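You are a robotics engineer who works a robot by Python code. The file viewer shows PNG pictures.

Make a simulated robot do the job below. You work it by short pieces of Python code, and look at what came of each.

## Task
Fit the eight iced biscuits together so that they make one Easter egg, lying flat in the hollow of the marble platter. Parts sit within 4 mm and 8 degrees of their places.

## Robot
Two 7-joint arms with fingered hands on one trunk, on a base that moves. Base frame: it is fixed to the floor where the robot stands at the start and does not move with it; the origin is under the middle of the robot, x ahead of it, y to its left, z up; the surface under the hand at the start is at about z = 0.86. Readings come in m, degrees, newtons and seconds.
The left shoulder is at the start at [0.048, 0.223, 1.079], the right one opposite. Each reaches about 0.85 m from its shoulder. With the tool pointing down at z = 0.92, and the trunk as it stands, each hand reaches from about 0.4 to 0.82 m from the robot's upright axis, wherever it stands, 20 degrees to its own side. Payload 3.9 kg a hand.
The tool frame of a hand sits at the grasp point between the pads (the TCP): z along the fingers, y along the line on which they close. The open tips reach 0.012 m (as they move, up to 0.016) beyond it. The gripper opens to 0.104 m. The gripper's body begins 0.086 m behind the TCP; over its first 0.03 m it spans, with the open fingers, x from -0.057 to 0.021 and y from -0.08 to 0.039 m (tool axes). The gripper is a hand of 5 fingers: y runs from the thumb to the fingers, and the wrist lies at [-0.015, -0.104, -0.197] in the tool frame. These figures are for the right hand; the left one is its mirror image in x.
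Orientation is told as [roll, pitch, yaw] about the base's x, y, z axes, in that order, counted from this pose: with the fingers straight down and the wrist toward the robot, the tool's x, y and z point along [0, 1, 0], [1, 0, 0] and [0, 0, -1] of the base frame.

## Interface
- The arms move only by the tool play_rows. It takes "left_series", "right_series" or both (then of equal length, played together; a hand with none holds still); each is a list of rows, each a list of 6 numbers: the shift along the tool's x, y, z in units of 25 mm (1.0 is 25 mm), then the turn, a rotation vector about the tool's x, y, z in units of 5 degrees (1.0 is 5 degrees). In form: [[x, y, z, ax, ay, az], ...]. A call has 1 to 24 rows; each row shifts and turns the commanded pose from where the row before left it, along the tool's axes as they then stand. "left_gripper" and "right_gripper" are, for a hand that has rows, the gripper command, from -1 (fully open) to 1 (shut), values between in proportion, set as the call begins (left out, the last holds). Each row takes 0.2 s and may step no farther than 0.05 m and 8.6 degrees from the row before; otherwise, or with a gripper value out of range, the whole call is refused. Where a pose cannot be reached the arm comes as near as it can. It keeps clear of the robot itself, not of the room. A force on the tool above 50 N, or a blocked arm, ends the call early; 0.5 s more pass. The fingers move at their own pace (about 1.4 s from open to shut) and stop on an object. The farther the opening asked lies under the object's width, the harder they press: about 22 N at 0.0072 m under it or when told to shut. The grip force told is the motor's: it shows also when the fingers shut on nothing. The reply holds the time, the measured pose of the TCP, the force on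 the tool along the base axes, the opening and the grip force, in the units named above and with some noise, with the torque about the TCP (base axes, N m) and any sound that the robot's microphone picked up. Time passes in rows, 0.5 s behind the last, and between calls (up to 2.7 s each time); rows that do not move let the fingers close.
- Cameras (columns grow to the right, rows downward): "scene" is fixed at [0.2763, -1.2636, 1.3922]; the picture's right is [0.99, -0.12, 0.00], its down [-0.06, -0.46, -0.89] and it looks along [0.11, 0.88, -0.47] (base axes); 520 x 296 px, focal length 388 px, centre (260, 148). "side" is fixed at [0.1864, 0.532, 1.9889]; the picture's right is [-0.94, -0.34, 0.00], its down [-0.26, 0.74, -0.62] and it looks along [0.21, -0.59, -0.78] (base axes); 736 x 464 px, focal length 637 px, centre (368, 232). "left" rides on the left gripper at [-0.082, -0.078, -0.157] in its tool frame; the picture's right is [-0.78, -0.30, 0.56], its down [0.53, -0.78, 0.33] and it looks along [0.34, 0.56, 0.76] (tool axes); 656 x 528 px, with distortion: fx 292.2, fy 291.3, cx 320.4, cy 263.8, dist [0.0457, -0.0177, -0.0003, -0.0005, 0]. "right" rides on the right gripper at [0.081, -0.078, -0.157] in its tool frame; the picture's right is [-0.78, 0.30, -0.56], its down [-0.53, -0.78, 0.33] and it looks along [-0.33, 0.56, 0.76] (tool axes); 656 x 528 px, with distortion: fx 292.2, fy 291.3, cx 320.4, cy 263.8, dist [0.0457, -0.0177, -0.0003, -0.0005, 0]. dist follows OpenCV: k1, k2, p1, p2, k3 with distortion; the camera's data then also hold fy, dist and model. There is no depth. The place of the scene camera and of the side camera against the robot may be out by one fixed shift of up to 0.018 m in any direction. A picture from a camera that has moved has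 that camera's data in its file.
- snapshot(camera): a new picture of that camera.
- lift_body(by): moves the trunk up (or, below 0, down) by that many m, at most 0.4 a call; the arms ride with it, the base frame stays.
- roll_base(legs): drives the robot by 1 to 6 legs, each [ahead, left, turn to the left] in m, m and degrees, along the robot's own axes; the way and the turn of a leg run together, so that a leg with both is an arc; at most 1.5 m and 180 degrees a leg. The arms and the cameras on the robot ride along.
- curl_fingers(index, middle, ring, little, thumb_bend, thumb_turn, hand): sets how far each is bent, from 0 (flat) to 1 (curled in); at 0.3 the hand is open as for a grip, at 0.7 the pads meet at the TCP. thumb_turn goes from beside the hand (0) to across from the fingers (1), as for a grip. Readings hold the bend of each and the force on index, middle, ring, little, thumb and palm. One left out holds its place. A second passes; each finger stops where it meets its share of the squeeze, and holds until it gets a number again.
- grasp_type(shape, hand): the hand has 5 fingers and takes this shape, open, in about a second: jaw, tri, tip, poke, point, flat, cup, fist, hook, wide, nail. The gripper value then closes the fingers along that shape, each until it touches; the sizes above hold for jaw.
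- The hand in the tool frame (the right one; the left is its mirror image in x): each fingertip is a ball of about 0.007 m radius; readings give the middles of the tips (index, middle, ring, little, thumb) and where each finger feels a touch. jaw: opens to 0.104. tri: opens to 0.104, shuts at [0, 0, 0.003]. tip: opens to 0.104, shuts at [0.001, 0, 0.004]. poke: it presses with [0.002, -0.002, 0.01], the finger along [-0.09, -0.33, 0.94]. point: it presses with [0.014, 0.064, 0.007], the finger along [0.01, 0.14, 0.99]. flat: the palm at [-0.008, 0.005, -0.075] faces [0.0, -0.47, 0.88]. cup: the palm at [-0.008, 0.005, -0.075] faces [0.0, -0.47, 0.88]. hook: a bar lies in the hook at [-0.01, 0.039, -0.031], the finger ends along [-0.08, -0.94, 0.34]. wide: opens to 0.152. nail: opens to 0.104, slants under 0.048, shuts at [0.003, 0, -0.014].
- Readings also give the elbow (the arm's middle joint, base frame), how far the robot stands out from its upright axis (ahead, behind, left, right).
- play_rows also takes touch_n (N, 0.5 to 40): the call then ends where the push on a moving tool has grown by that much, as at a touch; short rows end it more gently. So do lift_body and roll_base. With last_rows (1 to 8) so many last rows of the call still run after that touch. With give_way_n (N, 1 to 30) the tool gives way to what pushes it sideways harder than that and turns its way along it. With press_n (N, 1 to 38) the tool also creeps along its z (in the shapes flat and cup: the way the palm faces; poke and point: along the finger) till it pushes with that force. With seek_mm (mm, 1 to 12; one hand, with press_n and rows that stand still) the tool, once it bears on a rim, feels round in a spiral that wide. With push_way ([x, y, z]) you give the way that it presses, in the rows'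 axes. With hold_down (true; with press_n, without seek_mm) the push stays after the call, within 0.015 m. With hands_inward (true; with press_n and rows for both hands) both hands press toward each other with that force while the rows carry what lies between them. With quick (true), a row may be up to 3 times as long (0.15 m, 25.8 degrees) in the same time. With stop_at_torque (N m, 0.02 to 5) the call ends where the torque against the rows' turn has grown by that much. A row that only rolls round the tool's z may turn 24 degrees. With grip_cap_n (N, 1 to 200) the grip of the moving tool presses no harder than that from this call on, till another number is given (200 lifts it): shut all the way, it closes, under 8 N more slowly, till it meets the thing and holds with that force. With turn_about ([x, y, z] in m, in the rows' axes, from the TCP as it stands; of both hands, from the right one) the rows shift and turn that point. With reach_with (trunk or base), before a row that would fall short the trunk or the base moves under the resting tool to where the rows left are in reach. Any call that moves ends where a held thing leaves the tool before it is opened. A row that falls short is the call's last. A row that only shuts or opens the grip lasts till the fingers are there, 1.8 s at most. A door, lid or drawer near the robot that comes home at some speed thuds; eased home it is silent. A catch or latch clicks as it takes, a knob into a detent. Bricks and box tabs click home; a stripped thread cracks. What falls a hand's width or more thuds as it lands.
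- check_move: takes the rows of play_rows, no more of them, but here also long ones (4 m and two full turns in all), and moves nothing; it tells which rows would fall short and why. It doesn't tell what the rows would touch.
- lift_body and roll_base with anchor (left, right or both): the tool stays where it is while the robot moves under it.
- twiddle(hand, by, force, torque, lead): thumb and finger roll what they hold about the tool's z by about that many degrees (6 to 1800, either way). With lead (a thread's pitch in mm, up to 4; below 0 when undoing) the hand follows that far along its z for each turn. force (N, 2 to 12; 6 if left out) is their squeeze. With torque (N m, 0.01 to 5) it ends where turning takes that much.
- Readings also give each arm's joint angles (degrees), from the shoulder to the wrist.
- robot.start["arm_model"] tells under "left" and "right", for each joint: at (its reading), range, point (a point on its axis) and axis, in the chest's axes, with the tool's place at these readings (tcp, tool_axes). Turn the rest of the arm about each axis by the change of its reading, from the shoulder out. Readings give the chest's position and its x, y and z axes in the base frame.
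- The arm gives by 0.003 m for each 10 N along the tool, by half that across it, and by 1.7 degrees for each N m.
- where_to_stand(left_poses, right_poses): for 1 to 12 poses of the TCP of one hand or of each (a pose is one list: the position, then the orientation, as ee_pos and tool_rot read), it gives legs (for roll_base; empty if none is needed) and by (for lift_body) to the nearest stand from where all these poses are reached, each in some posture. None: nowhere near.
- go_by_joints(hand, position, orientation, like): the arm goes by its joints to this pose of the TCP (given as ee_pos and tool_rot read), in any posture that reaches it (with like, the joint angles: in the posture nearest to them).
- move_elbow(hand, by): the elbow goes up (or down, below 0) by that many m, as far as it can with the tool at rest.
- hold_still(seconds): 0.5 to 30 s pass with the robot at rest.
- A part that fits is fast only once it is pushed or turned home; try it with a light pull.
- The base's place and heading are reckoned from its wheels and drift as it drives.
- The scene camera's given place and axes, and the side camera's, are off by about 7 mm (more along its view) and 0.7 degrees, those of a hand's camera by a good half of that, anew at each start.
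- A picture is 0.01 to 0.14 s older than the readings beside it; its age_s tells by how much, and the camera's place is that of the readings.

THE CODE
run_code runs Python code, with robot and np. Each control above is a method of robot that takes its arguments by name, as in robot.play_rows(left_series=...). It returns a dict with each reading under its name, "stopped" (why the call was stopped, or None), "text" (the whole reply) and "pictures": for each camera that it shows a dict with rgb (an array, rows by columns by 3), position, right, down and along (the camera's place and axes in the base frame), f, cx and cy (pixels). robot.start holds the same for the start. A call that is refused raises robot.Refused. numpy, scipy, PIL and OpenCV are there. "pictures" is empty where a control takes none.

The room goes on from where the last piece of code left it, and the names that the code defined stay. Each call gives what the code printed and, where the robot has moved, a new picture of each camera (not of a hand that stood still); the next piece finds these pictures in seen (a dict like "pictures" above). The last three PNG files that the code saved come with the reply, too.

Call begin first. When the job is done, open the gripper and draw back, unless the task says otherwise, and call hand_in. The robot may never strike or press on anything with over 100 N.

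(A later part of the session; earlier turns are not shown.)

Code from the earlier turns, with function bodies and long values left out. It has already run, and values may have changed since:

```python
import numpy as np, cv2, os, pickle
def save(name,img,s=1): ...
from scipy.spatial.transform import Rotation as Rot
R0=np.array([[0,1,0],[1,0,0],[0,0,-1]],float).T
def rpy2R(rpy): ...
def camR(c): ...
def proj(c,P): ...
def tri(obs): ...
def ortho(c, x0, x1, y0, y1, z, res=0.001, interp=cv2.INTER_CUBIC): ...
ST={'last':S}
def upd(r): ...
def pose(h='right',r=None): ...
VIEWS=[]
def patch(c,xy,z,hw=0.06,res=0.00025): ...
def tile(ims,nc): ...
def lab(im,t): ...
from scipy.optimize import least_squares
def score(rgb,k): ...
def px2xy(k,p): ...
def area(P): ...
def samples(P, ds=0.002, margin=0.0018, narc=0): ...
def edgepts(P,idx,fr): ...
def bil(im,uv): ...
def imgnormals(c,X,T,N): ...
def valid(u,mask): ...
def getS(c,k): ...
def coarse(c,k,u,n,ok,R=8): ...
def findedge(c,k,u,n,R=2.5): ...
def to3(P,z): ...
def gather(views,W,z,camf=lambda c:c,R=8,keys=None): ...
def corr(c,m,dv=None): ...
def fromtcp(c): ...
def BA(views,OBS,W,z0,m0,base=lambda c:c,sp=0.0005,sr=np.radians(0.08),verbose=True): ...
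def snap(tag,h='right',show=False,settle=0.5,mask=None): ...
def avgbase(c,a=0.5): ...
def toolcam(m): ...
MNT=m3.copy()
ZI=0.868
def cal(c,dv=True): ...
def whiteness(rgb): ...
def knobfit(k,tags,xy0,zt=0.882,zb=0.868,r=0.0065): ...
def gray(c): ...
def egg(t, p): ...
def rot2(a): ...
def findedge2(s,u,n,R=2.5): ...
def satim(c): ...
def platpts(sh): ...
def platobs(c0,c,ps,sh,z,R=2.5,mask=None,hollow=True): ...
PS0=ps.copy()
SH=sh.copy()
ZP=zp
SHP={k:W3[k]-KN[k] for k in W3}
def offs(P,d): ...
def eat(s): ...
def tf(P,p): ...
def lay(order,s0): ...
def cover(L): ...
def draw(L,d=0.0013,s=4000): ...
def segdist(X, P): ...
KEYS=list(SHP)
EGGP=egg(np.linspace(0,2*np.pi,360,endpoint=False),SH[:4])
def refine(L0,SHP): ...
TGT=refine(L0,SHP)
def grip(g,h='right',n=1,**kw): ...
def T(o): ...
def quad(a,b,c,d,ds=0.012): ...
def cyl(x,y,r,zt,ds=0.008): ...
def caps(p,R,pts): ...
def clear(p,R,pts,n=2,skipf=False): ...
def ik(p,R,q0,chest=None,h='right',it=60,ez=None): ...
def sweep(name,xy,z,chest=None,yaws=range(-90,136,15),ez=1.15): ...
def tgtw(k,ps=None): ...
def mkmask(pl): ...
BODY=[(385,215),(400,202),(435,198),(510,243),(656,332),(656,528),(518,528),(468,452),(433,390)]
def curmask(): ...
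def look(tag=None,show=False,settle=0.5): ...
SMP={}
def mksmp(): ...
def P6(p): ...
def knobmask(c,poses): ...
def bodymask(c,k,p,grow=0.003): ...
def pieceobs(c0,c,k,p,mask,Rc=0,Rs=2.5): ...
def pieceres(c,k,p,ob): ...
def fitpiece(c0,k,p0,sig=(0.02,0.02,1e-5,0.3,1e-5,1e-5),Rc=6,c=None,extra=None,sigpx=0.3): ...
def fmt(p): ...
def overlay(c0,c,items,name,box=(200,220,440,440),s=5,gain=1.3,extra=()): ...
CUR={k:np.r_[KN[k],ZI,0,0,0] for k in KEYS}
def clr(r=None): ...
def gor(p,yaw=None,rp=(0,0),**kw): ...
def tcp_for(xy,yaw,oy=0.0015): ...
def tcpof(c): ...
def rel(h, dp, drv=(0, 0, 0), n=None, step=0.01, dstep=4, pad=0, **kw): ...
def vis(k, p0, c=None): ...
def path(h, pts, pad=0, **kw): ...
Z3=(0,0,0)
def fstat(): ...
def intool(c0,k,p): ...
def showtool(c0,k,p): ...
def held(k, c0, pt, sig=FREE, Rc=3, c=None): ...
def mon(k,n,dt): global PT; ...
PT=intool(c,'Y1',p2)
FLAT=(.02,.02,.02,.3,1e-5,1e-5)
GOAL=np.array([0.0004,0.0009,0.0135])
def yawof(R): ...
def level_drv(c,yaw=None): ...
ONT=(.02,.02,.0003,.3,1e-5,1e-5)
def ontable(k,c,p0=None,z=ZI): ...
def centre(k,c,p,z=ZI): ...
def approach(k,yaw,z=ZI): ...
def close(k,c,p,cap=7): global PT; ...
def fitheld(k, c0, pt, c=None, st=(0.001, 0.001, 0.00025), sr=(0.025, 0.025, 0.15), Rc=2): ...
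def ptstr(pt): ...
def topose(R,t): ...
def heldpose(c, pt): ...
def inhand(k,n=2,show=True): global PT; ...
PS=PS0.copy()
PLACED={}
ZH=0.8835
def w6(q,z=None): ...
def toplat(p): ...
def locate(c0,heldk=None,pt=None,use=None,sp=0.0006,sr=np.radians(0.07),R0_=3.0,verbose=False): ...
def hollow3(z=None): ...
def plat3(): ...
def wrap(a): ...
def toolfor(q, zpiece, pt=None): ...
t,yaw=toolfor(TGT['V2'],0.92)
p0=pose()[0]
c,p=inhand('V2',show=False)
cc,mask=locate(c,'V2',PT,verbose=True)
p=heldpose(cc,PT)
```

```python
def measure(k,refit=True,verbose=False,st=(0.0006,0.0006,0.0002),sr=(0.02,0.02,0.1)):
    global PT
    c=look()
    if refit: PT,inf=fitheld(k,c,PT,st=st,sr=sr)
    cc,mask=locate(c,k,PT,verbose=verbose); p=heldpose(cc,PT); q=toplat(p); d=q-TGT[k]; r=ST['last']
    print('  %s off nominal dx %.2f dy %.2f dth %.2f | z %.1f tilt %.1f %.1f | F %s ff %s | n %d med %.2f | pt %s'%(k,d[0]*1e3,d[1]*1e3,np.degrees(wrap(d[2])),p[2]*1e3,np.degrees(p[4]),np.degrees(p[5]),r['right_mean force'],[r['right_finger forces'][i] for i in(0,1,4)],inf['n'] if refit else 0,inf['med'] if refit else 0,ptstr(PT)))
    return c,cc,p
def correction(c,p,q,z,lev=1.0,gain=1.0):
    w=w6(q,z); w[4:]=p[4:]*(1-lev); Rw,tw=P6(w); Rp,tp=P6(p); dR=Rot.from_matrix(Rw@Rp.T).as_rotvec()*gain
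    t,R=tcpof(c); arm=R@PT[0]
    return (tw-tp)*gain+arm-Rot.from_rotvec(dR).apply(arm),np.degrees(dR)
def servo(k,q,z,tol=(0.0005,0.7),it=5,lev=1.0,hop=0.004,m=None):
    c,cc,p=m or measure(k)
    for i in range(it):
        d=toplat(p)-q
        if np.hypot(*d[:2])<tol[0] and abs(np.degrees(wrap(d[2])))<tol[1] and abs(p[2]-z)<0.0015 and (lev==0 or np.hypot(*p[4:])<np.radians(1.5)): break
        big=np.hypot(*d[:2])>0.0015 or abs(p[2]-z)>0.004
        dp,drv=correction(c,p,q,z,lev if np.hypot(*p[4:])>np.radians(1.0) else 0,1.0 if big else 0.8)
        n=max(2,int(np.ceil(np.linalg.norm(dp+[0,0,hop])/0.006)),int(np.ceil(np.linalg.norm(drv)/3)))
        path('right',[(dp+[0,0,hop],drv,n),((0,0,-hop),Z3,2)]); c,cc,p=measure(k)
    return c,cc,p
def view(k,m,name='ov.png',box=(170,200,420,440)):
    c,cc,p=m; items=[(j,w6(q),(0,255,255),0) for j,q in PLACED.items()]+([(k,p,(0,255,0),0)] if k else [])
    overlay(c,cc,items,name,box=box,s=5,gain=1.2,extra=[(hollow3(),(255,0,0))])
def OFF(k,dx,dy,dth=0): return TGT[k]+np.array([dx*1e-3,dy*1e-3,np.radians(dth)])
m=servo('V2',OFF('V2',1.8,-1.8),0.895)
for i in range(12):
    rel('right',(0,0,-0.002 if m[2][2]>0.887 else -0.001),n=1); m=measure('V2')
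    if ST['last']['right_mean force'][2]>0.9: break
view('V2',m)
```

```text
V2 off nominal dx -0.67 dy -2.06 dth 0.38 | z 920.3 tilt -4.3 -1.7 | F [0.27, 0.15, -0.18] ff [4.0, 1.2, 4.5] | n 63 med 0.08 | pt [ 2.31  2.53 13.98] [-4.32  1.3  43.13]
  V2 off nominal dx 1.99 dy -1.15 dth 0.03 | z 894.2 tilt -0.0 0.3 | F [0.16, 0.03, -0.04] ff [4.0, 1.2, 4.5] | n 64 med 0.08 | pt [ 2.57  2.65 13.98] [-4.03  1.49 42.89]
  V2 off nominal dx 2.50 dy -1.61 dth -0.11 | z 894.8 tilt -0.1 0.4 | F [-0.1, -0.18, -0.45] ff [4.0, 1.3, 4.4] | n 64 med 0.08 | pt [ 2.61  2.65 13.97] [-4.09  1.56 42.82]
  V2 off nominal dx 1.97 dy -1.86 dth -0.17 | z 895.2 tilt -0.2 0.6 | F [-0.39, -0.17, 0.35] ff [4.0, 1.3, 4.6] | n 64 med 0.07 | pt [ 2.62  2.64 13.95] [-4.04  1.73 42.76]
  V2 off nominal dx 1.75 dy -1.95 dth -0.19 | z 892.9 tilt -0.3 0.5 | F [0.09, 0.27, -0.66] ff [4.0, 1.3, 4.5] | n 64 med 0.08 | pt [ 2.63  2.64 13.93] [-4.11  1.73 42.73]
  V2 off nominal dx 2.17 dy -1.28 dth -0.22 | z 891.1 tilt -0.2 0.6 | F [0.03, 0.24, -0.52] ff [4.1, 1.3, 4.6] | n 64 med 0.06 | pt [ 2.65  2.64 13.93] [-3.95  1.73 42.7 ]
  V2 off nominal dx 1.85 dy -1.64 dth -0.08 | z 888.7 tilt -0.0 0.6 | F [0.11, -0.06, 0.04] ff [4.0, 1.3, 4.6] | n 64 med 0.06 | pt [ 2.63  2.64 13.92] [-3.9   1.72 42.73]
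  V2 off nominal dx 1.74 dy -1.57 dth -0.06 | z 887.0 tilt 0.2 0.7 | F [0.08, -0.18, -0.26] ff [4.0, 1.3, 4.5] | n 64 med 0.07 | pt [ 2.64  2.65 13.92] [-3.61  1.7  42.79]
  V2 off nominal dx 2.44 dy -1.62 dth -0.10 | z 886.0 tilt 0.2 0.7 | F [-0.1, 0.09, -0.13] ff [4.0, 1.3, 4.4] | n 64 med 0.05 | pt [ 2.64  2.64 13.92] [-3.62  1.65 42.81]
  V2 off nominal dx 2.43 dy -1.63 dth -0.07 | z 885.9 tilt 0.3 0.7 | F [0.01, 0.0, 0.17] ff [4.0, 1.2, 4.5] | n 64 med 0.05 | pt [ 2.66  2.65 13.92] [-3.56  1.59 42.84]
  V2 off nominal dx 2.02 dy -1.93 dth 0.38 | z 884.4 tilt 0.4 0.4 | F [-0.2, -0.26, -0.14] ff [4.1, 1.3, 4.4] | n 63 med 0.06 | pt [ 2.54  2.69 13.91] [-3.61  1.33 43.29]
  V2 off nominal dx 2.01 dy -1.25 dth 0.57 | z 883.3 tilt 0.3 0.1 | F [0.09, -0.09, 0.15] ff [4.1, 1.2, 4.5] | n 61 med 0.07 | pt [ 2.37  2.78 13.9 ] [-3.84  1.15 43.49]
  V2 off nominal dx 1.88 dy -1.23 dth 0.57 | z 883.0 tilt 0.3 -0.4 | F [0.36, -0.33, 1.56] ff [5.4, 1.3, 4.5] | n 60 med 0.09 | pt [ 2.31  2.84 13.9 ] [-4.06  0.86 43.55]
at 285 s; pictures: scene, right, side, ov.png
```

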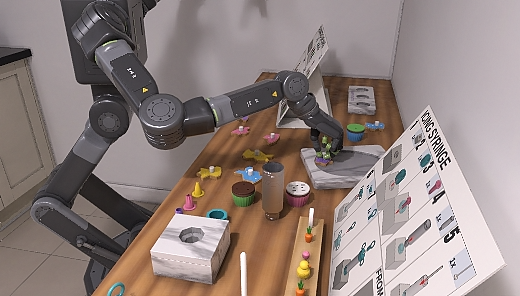

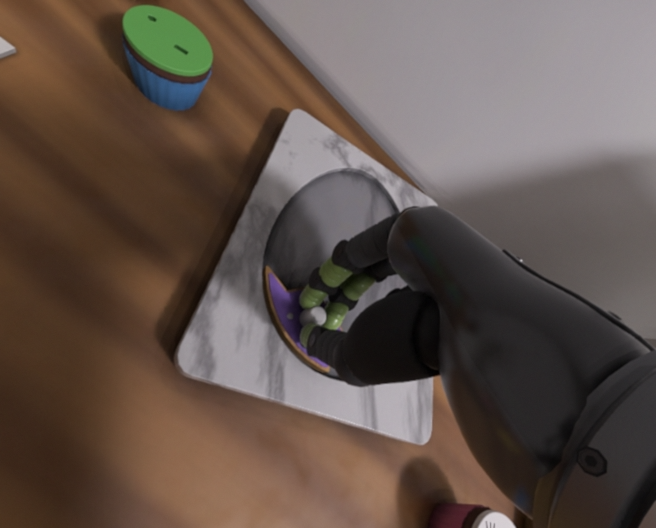

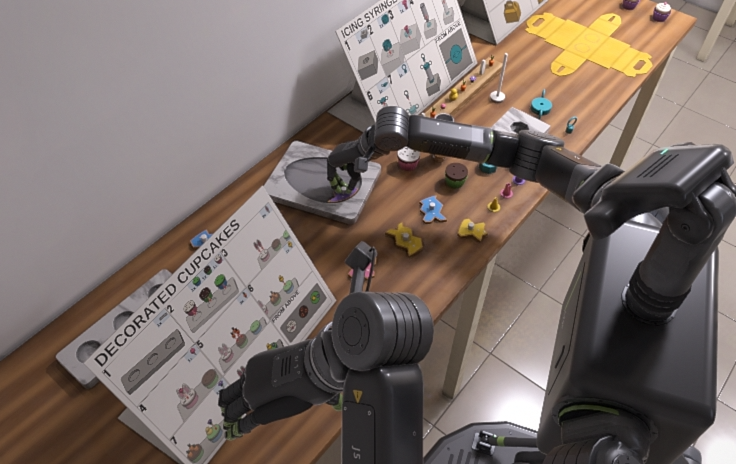

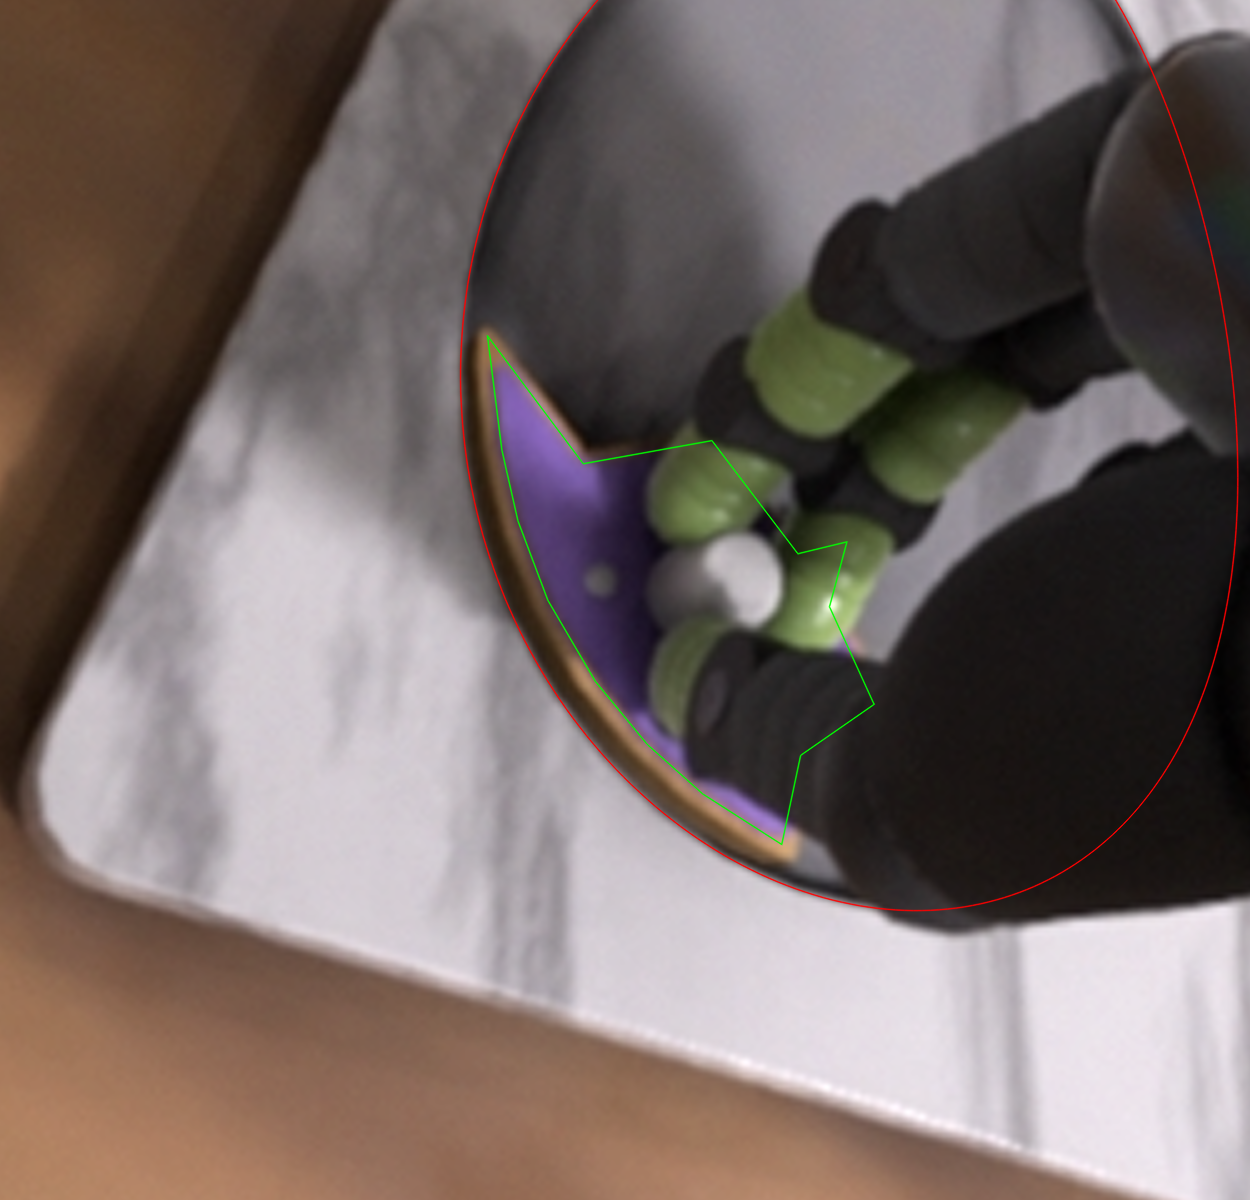

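```python
ZH=0.8832
def slide(k,q,m,tol=(0.0005,0.6),it=5,lift=0.0006,fmax=2.0):
    c,cc,p=m
    for i in range(it):
        d=toplat(p)-q
        if np.hypot(*d[:2])<tol[0] and abs(np.degrees(wrap(d[2])))<tol[1]: break
        dp,drv=correction(c,p,q,p[2],0,0.85); dp[2]=0
        path('right',[(dp+[0,0,0.0016],drv,3),((0,0,-0.0016+(lift if ST['last']['right_mean force'][2]>1.0 else 0)),Z3,2)]); c,cc,p=measure(k)
        F=ST['last']['right_mean force']
        if np.hypot(F[0],F[1])>fmax: print('side force'); break
    return c,cc,p
def survey(keys=None,c=None,z=None,upd_=True,sigz=0.0004):
    c=c or look(); cc,mask=locate(c,verbose=True); out={}
    for k in (keys or list(PLACED)):
        p,inf=fitpiece(c,k,w6(PLACED[k]),sig=(.01,.01,sigz,.2,1e-5,1e-5),Rc=2,c=cc,extra=mask)
        if p is None: print('  ',k,'hidden'); continue
        q=toplat(p); d=q-TGT[k]; ok=inf['n']>45 and inf['sd'][3]<np.radians(0.5)
        print('  %s dx %.2f dy %.2f dth %.2f z %.1f n %d med %.2f sd %s %s'%(k,d[0]*1e3,d[1]*1e3,np.degrees(wrap(d[2])),p[2]*1e3,inf['n'],inf['med'],(inf['sd'][:4]*[1e3,1e3,1e3,57]).round(2),'' if ok else '(weak)'))
        out[k]=q
        if ok and upd_: PLACED[k]=q
    return c,cc,out
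def release(k,m,up=0.045):
    PLACED[k]=toplat(m[2])
    grip(0.55); upd(robot.hold_still(seconds=0.5)); fstat()
    rel('right',(0,0,0.02),level_drv(m[0])*0.5,n=4); rel('right',(0,0,up-0.02),level_drv(m[0])*0.5,n=3); grip(0.3)
m=slide('V2',OFF('V2',-0.4,0.4),m)
view('V2',m)
```

```text
V2 off nominal dx 0.05 dy -0.58 dth 0.57 | z 883.4 tilt 0.4 -0.2 | F [0.11, 0.1, -0.02] ff [4.2, 1.3, 4.4] | n 59 med 0.09 | pt [ 2.42  2.84 13.9 ] [-3.98  0.86 44.01]
  V2 off nominal dx 0.27 dy 0.06 dth -0.69 | z 883.1 tilt -0.3 -0.3 | F [0.84, -0.37, 0.49] ff [4.8, 1.6, 4.2] | n 58 med 0.08 | pt [ 2.25  3.09 13.88] [-4.65  1.04 43.32]
  V2 off nominal dx 0.01 dy -0.07 dth -0.64 | z 883.2 tilt -0.9 -0.5 | F [1.34, -0.81, 2.39] ff [6.3, 1.8, 3.6] | n 58 med 0.08 | pt [ 2.22  3.62 13.86] [-5.21  1.25 42.86]
  V2 off nominal dx 0.19 dy 0.03 dth -0.35 | z 883.7 tilt -1.3 -1.0 | F [0.55, -0.63, -0.21] ff [4.5, 1.8, 3.5] | n 58 med 0.08 | pt [ 2.19  3.77 13.85] [-5.9   1.16 42.64]
  V2 off nominal dx 0.19 dy 0.01 dth -0.41 | z 883.9 tilt -1.5 -1.3 | F [1.48, -1.45, 0.78] ff [5.3, 2.0, 3.2] | n 56 med 0.07 | pt [ 2.06  4.04 13.84] [-6.27  1.   42.13]
side force
at 294 s; pictures: scene, right, side, ov.png
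```

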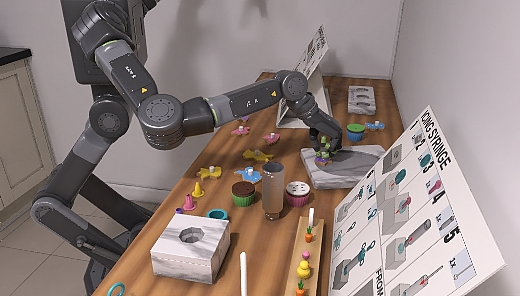

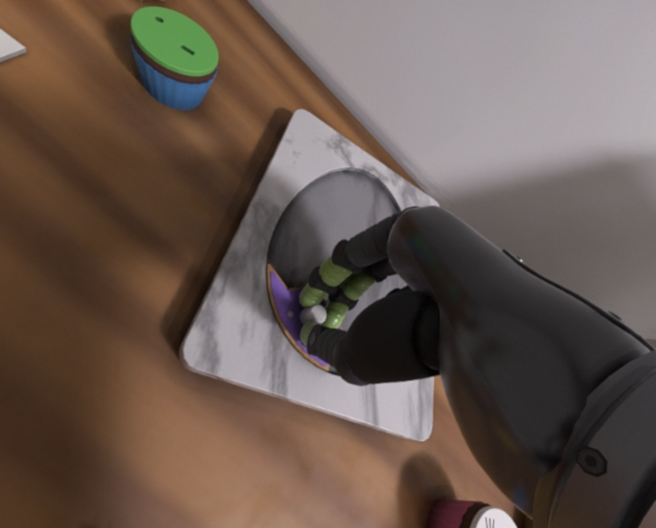

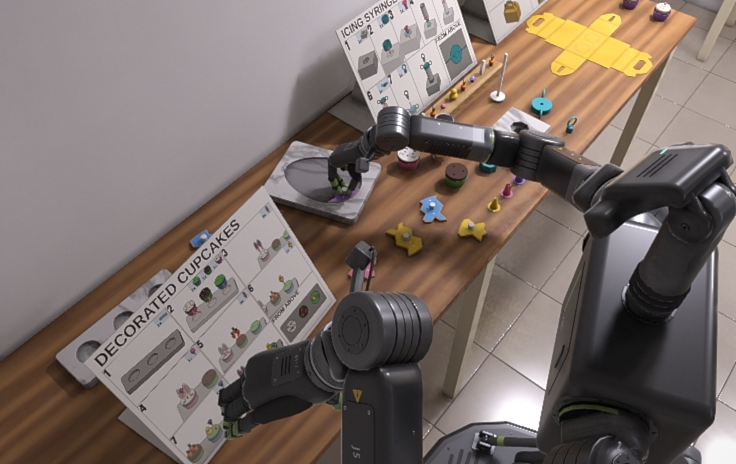

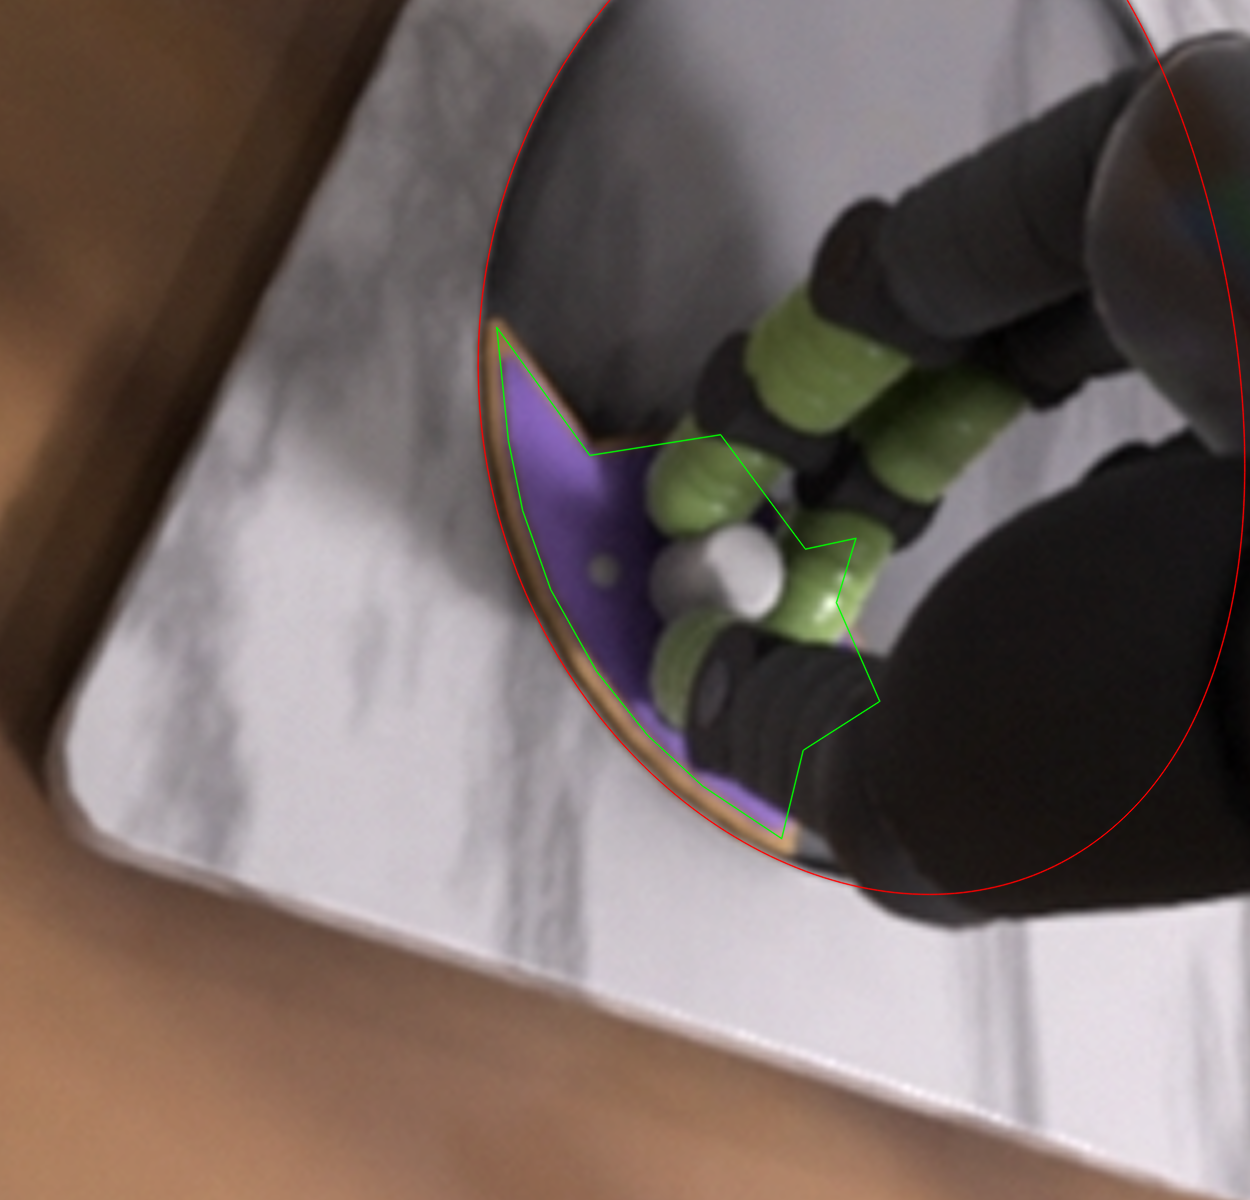

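```python
rel('right',(0.0006,-0.0006,-0.0004),n=1); m=measure('V2')
release('V2',m)
c,cc,o=survey()
gor([0.61,-0.44,0.96],-10); c,cc,o=survey(sigz=0.003); c,cc,o=survey()
def topview(c,cc,name='top.png',res=0.0002,box=None,draw=True,z=None):
    x0,x1,y0,y1=box or (PS[0]-0.105,PS[0]+0.105,PS[1]-0.08,PS[1]+0.08)
    im=np.clip(ortho(cc,x0,x1,y0,y1,z or ZH-0.001,res)*1.15,0,255).astype(np.uint8).copy()
    f=lambda P:np.round((np.c_[y1-P[:,1],x1-P[:,0]]/res-0.5)*16).astype(np.int32)
    if draw:
        for k in KEYS:
            if k not in PLACED: w=w6(TGT[k]); cv2.polylines(im,[f(tf(offs(SHP[k],0.0015),w[[0,1,3]]))],True,(0,255,255),1,cv2.LINE_AA,4)
    if name: save(name,im)
    return im
topview(c,cc)
```

```text
V2 off nominal dx 0.21 dy -0.09 dth -0.68 | z 883.4 tilt -1.8 -1.5 | F [1.39, -1.35, 1.56] ff [6.1, 2.0, 3.6] | n 57 med 0.07 | pt [ 2.19  4.03 13.85] [-6.65  0.98 41.87]
  w 0.0232 gf 0.1 ff [1.4, 1.8, 0.1, 0.1, 0.0, 0.0] F [-0.01, 0.31, 2.0] tips [[0.0095, 0.0204, 0.0043], [-0.0085, 0.0195, 0.0026], [-0.0002, -0.0202, 0.0033]] touch [[0.0054, 0.0174, 0.0069], [-0.0128, 0.0163, 0.0103], None, None, None] 
  locate dv [-0.01 -0.   -0.05] [ 0.03 -0.13 -0.08] n [21, 26] med 0.07 sd [0.43 0.28 0.39]
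  V2 dx 2.19 dy -1.08 dth 2.50 z 883.4 n 88 med 0.08 sd [0.11 0.11 0.31 0.12] 
t 301.4 stop None pos [0.6111, -0.4396, 0.9608] rot [-0.1, 0.0, -10.0] F [-0.2, -0.2, -0.4] w 0.0342 gf 0.0 q [55.3, 47.8, -34.4, 71.7, 46.9, -70.8, 17.9] elb [0.212, -0.4591, 1.084]
   clear [(0.103, 'knuck', 'syrsign'), (0.104, 'curl', 'syrsign')]
  locate dv [-0.06 -0.01 -0.02] [ 0.28 -0.32  0.41] n [46, 110] med 0.08 sd [0.22 0.24 0.15]
  V2 dx 1.84 dy -0.68 dth 2.66 z 884.1 n 115 med 0.10 sd [0.03 0.04 0.24 0.07] 
  locate dv [-0.05 -0.   -0.02] [ 0.24 -0.29  0.36] n [43, 110] med 0.08 sd [0.21 0.24 0.14]
  V2 dx 1.84 dy -0.69 dth 2.67 z 883.9 n 115 med 0.10 sd [0.03 0.04 0.24 0.07]
at 302 s; pictures: scene, right, side, top.png
```

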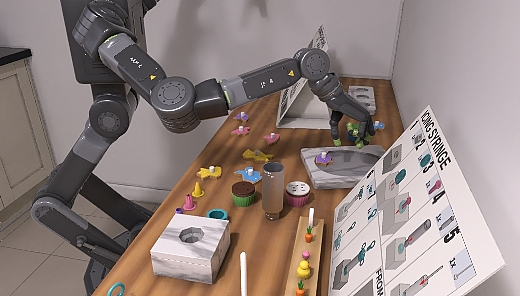

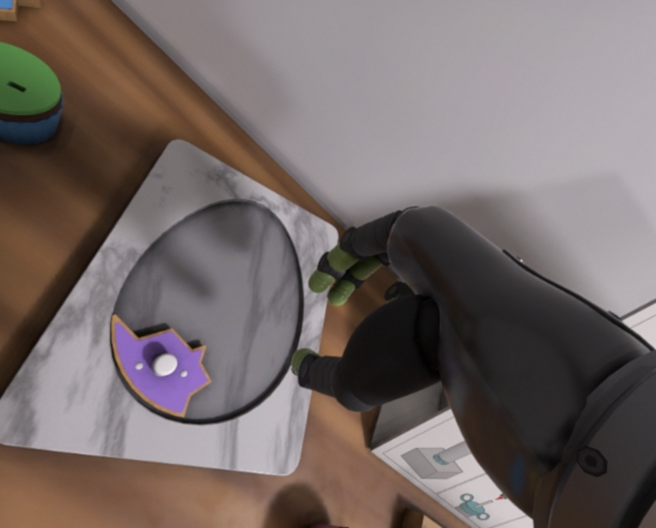

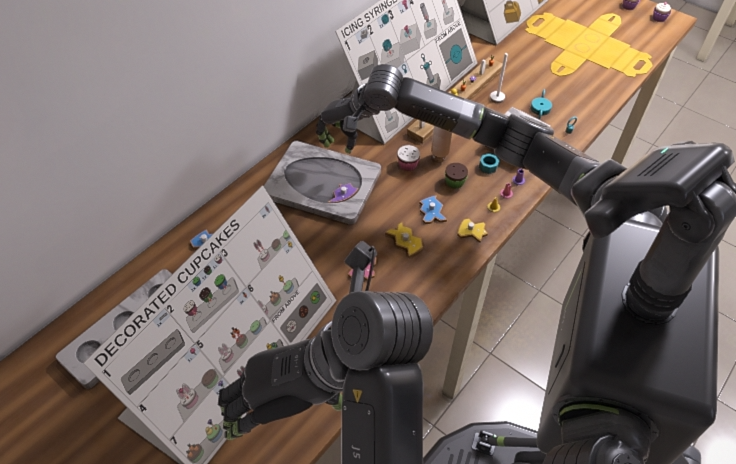

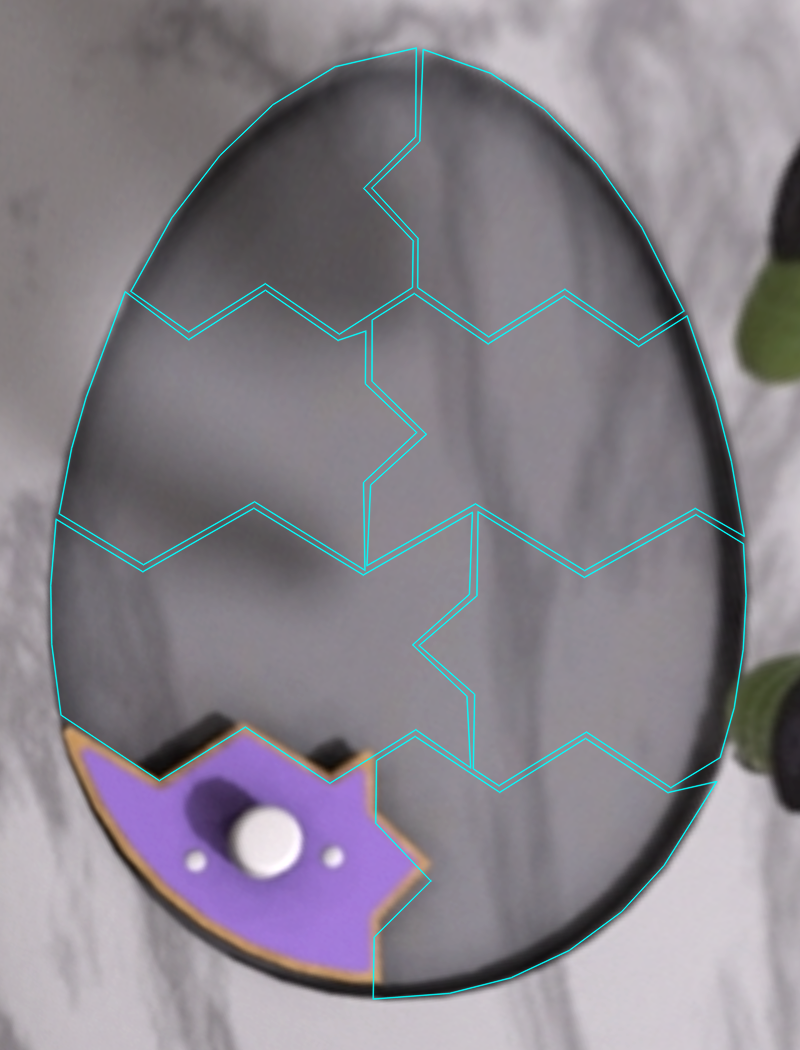

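```python
ZH=0.884; GOAL=np.array([-0.0003,0.0009,0.0142])
def regrip(k,yaw):
    global PT
    w=w6(PLACED[k]); CUR[k]=w.copy()
    gor([*tcp_for(w[:2],yaw),0.935],yaw,step=0.012); grip(0.45)
    c,p=approach(k,yaw,z=ZH); c,p=close(k,c,p)
    q=PLACED.pop(k)
    cc,mask=locate(c,k,PT); p[2]=ZH; p,inf=fitpiece(c,k,p,sig=(.02,.02,1e-5,.3,1e-5,1e-5),Rc=2,c=cc); PT=intoolc(cc,p); print('pt',ptstr(PT))
    return measure(k)
def intoolc(cc,p):
    tc=toolcam(MNT); Rt=camR(cc).T@camR(tc); t=cc['position']-Rt@tc['position']; Rp,tp=P6(p); return Rt.T@(tp-t),Rt.T@Rp
m=regrip('V2',-15); view('V2',m)
```

```text
t 304.3 stop None pos [0.5722, -0.3713, 0.9343] rot [-0.1, -0.2, -15.4] F [0.3, 0.1, -1.2] w 0.0342 gf 0.0 q [46.7, 48.1, -35.3, 89.8, 37.8, -76.8, 38.2] elb [0.1865, -0.4595, 1.0585]
   clear [(0.091, 'elbow', 'noz'), (0.096, 'elbow', 'table')]
seen [572.5 -371.5 884.0 mm, th 38.54, tilt 0.00 0.00] 85 0.07
  in tool [-1.39  1.2  35.01] rpy [ 9.000e-02 -5.000e-02  5.334e+01]
  in tool [-0.76  1.25 15.26] rpy [ 0.13 -0.06 53.04]
clear [(0.08, 'elbow', 'noz'), (0.083, 'elbow', 'table')]
  w 0.03 gf 0.1 ff [0.1, 0.0, 0.0, 0.0, 0.1, 0.0] F [-0.04, -0.36, 0.06] tips [[0.0088, 0.0225, 0.004], [-0.0091, 0.0206, 0.004], [-0.0001, -0.023, 0.0034]] touch None 
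  w 0.0067 gf 5.0 ff [2.0, 2.8, 0.1, 0.1, 4.1, 0.0] F [-0.15, 0.3, 0.44] tips [[0.0092, 0.0091, 0.0043], [-0.0069, 0.0116, 0.0033], [0.0004, -0.0109, 0.0032]] touch [[0.0037, 0.0065, 0.0043], [-0.0058, 0.007, 0.0037], None, None, [-0.0016, -0.0032, 0.0025]] 
  w 0.0062 gf 3.9 ff [2.0, 2.9, 0.0, 0.0, 4.0, 0.0] F [-0.29, -0.12, -0.01] tips [[0.0092, 0.0091, 0.0043], [-0.0069, 0.0116, 0.0033], [0.0004, -0.0109, 0.0032]] touch [[0.0044, 0.0053, 0.0035], [-0.0053, 0.0072, 0.0046], None, None, [-0.0013, -0.0042, 0.0025]] 
on table [574.9 -373.1 884.0 mm, th 37.24, tilt 0.00 0.00] 49 0.09
  in tool [-0.92  2.5  15.27] rpy [ 0.14 -0.07 51.95]
pt [-0.72  2.19 14.54] [ 1.400e-01 -4.000e-02  5.201e+01]
  V2 off nominal dx 2.89 dy -1.39 dth 1.16 | z 884.0 tilt 0.5 0.4 | F [0.15, 0.05, -0.01] ff [1.9, 2.9, 4.1] | n 49 med 0.08 | pt [-0.6   2.16 14.54] [ 7.700e-01 -1.000e-02  5.198e+01]
at 314 s; pictures: scene, right, side, ov.png
```

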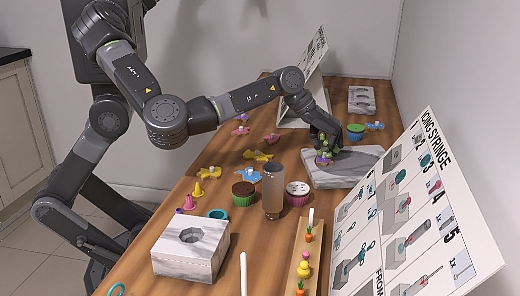

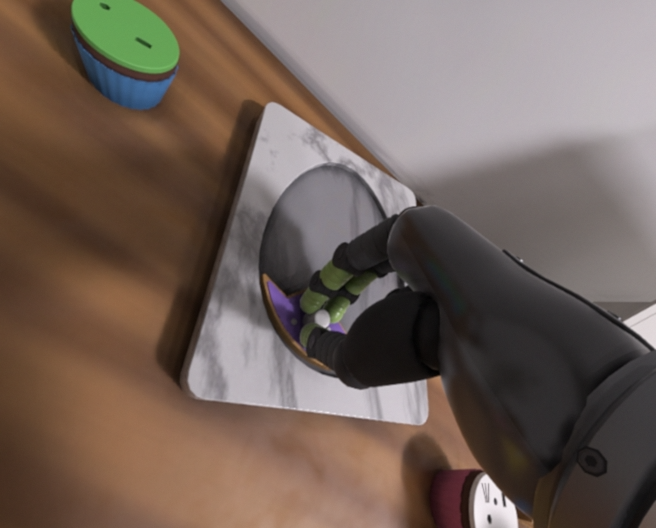

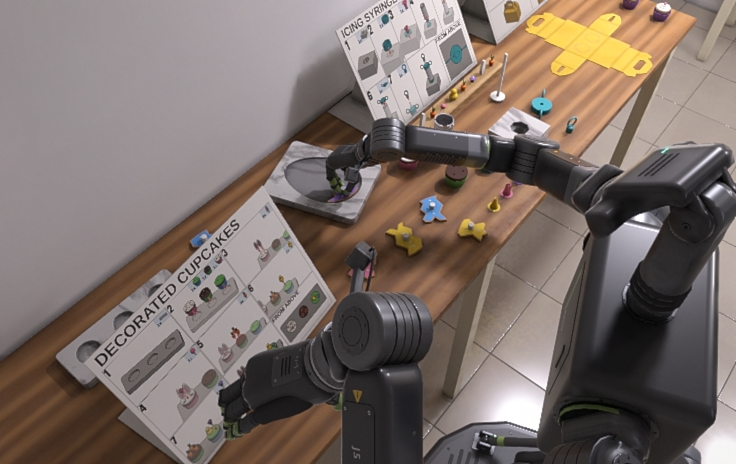

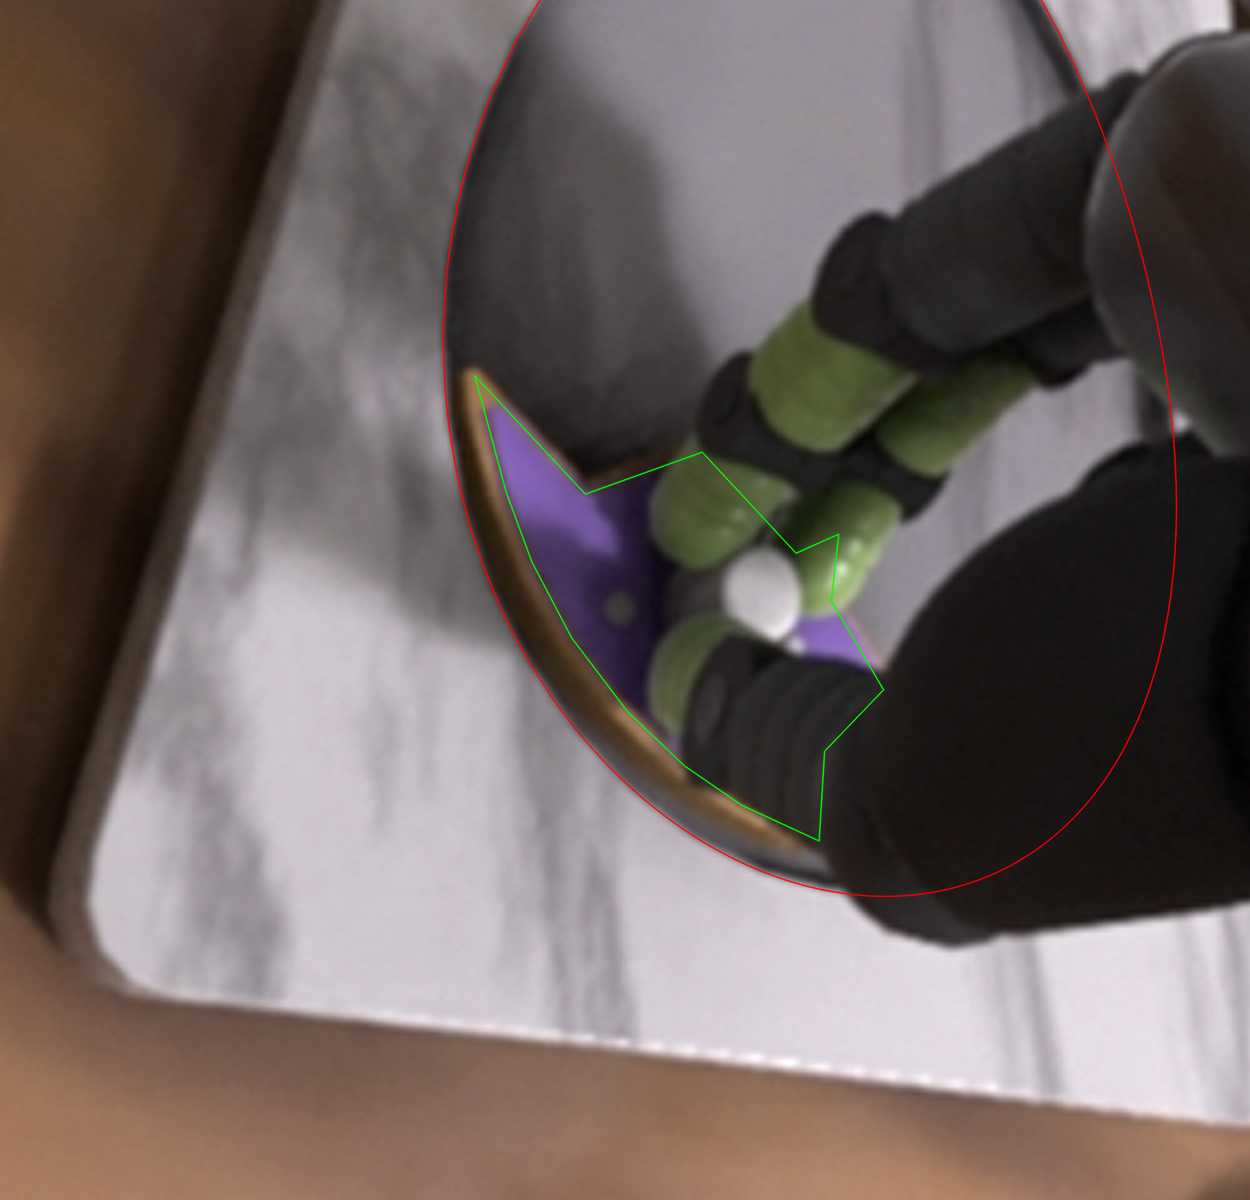

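```python
def locate(c0,heldk=None,pt=None,use=None,sp=0.0006,sr=np.radians(0.07),R0_=3.0,verbose=False,refs=True):
    base=cal(c0); dv=np.zeros(6); sig=np.array([sr]*3+[sp]*3); use=PLACED if use is None else use
    E,N,O,ON=platpts(SH); Rr=rot2(PS[2])
    for it in range(3):
        c=corr(base,np.zeros(6),dv); mask=c0['mask'].copy()
        if heldk: mask|=bodymask(c,heldk,heldpose(c,pt))
        mask|=knobmask(c,[w6(q) for q in use.values()])
        mp=mask.copy()
        for k,q in use.items(): mp|=bodymask(c,k,w6(q))
        obs=platobs(c0,c,PS,SH,ZP,R=R0_ if it==0 else 2.0,mask=mp)
        pob={k:pieceobs(c0,c,k,w6(q),mask,0,2.5 if it==0 else 2.0) for k,q in use.items()} if refs else {}
        pob={k:v for k,v in pob.items() if v is not None}; ks=list(pob)
        sg=np.r_[sig,np.tile([0.00025,0.00025,0.005],len(ks))]
        def res(d):
            c=corr(base,np.zeros(6),d[:6])
            return np.concatenate([((proj(c,to3((O if kind else E)[idx]@Rr.T+PS[:2],ZP))-e)*n).sum(1)/0.35 for kind,idx,e,n in obs]+[pieceres(c,k,w6(use[k]+d[6+3*i:9+3*i]),pob[k])/0.35 for i,k in enumerate(ks)]+[d/sg])
        o=least_squares(res,np.r_[dv,np.zeros(3*len(ks))],x_scale=sg,loss='soft_l1' if it==0 else 'cauchy',f_scale=1.2); dv=o.x[:6]
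    c=corr(base,np.zeros(6),dv); sd=np.sqrt(np.diag(np.linalg.inv(o.jac.T@o.jac)))
    c['nb']={k:use[k]+o.x[6+3*i:9+3*i] for i,k in enumerate(ks)}
    if verbose: print('  locate dv',np.degrees(dv[:3]).round(2),(dv[3:]*1e3).round(2),'n',[len(x[1]) for x in obs],{k:len(v[0]) for k,v in pob.items()},'med %.2f'%(np.median(abs(o.fun[:-len(sg)]))*0.35),'sd',(sd[3:6]*1e3).round(2))
    return c,mask
def onfloor(cc,p):
    # slide the estimate along the view ray to the floor level
    d=p[:3]-cc['position']; q=p.copy(); q[:3]=p[:3]+d*(ZH-p[2])/d[2]; return q
def slide(k,q,m,tol=(0.0005,0.7),it=4,fmax=1.2):
    c,cc,p=m
    for i in range(it):
        d=toplat(p)-q
        if np.hypot(*d[:2])<tol[0] and abs(np.degrees(wrap(d[2])))<tol[1]: break
        dp,drv=correction(c,p,q,p[2],0,0.85); dp[2]=0
        Fz=ST['last']['right_mean force'][2]; adj=0.0005 if Fz>1.0 else (-0.0005 if p[2]>ZH+0.0008 else 0)
        path('right',[(dp+[0,0,0.0015],drv,max(2,int(np.linalg.norm(dp)/0.001))),((0,0,-0.0015+adj),Z3,2)]); c,cc,p=measure(k)
        F=ST['last']['right_mean force']
        if np.hypot(F[0],F[1])>fmax: print('side force'); break
    return c,cc,p
def release(k,m,up=0.045):
    PLACED[k]=toplat(onfloor(m[1],m[2]))
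    grip(0.72); fstat(); grip(0.55); fstat()
    rel('right',(0,0,0.02),level_drv(m[0])*0.5,n=4); rel('right',(0,0,up-0.02),level_drv(m[0])*0.5,n=3); grip(0.3)
def survey(keys=None,c=None,upd_=True,sigz=0.0001):
    c=c or look(); out={}
    for rep in range(2):
        cc,mask=locate(c,verbose=rep==1,refs=False)
        for k in (keys or list(PLACED)):
            p,inf=fitpiece(c,k,w6(PLACED[k]),sig=(.01,.01,sigz,.2,1e-5,1e-5),Rc=2,c=cc,extra=mask)
            if p is None:
                if rep: print('  ',k,'hidden')
                continue
            q=toplat(p); d=q-TGT[k]; ok=inf['n']>45 and inf['sd'][3]<np.radians(0.4)
            if rep: print('  %s dx %.2f dy %.2f dth %.2f z %.1f n %d med %.2f sd %s %s'%(k,d[0]*1e3,d[1]*1e3,np.degrees(wrap(d[2])),p[2]*1e3,inf['n'],inf['med'],(inf['sd'][:4]*[1e3,1e3,1e3,57]).round(2),'' if ok else '(weak)'))
            out[k]=q
            if ok and upd_: PLACED[k]=q
    return c,cc,out
m=slide('V2',OFF('V2',-0.3,0.4),m)
release('V2',m); c,cc,o=survey()
gor([0.61,-0.44,0.96],-10); c,cc,o=survey(); topview(c,cc)
```

```text
V2 off nominal dx 0.19 dy 0.05 dth -1.11 | z 884.3 tilt 1.3 0.6 | F [-0.1, 0.07, 0.03] ff [2.1, 2.9, 4.2] | n 49 med 0.10 | pt [-0.54  1.99 14.54] [ 1.26 -0.13 50.87]
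  V2 off nominal dx -0.03 dy 0.37 dth -1.09 | z 883.7 tilt 1.6 0.6 | F [-0.02, -0.15, 0.45] ff [1.9, 3.0, 4.2] | n 48 med 0.06 | pt [-0.41  2.11 14.54] [ 1.49 -0.28 50.14]
  V2 off nominal dx -0.23 dy 0.14 dth -1.38 | z 884.2 tilt 1.6 0.7 | F [0.8, -0.11, -0.14] ff [2.1, 3.3, 4.0] | n 48 med 0.09 | pt [-0.36  2.2  14.53] [ 1.44 -0.29 49.09]
  V2 off nominal dx 0.07 dy 0.69 dth -1.68 | z 884.6 tilt 1.4 0.5 | F [0.59, -0.7, 0.1] ff [2.0, 3.5, 3.9] | n 49 med 0.10 | pt [-0.42  2.25 14.53] [ 1.28 -0.28 47.34]
  w 0.0138 gf 0.0 ff [0.0, 0.0, 0.0, 0.0, 0.1, 0.0] F [0.23, -0.27, -0.14] tips [[0.0091, 0.014, 0.0034], [-0.0079, 0.0151, 0.0044], [-0.0001, -0.0144, 0.0028]] touch None 
  w 0.0223 gf 0.1 ff [0.0, 0.0, 0.1, 0.0, 0.1, 0.1] F [-0.12, 0.13, -0.22] tips [[0.0084, 0.0185, 0.0038], [-0.0081, 0.0184, 0.0046], [0.0005, -0.0184, 0.0031]] touch None 
  locate dv [ 0.02 -0.01 -0.03] [ 0.17  0.2  -0.02] n [23, 30] {} med 0.06 sd [0.45 0.29 0.46]
  V2 dx 0.40 dy 0.45 dth -0.68 z 884.0 n 87 med 0.07 sd [0.05 0.07 0.1  0.13] 
t 327.2 stop None pos [0.6109, -0.4401, 0.96] rot [-0.1, -0.3, -10.1] F [-0.3, -0.7, 0.4] w 0.0358 gf 0.1 q [55.0, 47.6, -34.2, 71.7, 46.6, -70.5, 17.8] elb [0.2118, -0.4596, 1.0815]
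   clear [(0.102, 'knuck', 'syrsign'), (0.104, 'curl', 'syrsign')]
  locate dv [-0.09 -0.03 -0.07] [0.4  0.11 0.06] n [28, 110] {} med 0.08 sd [0.26 0.27 0.17]
  V2 dx 0.16 dy 0.90 dth -0.65 z 884.0 n 115 med 0.09 sd [0.03 0.03 0.1  0.06]
at 328 s; pictures: scene, right, side, top.png
```

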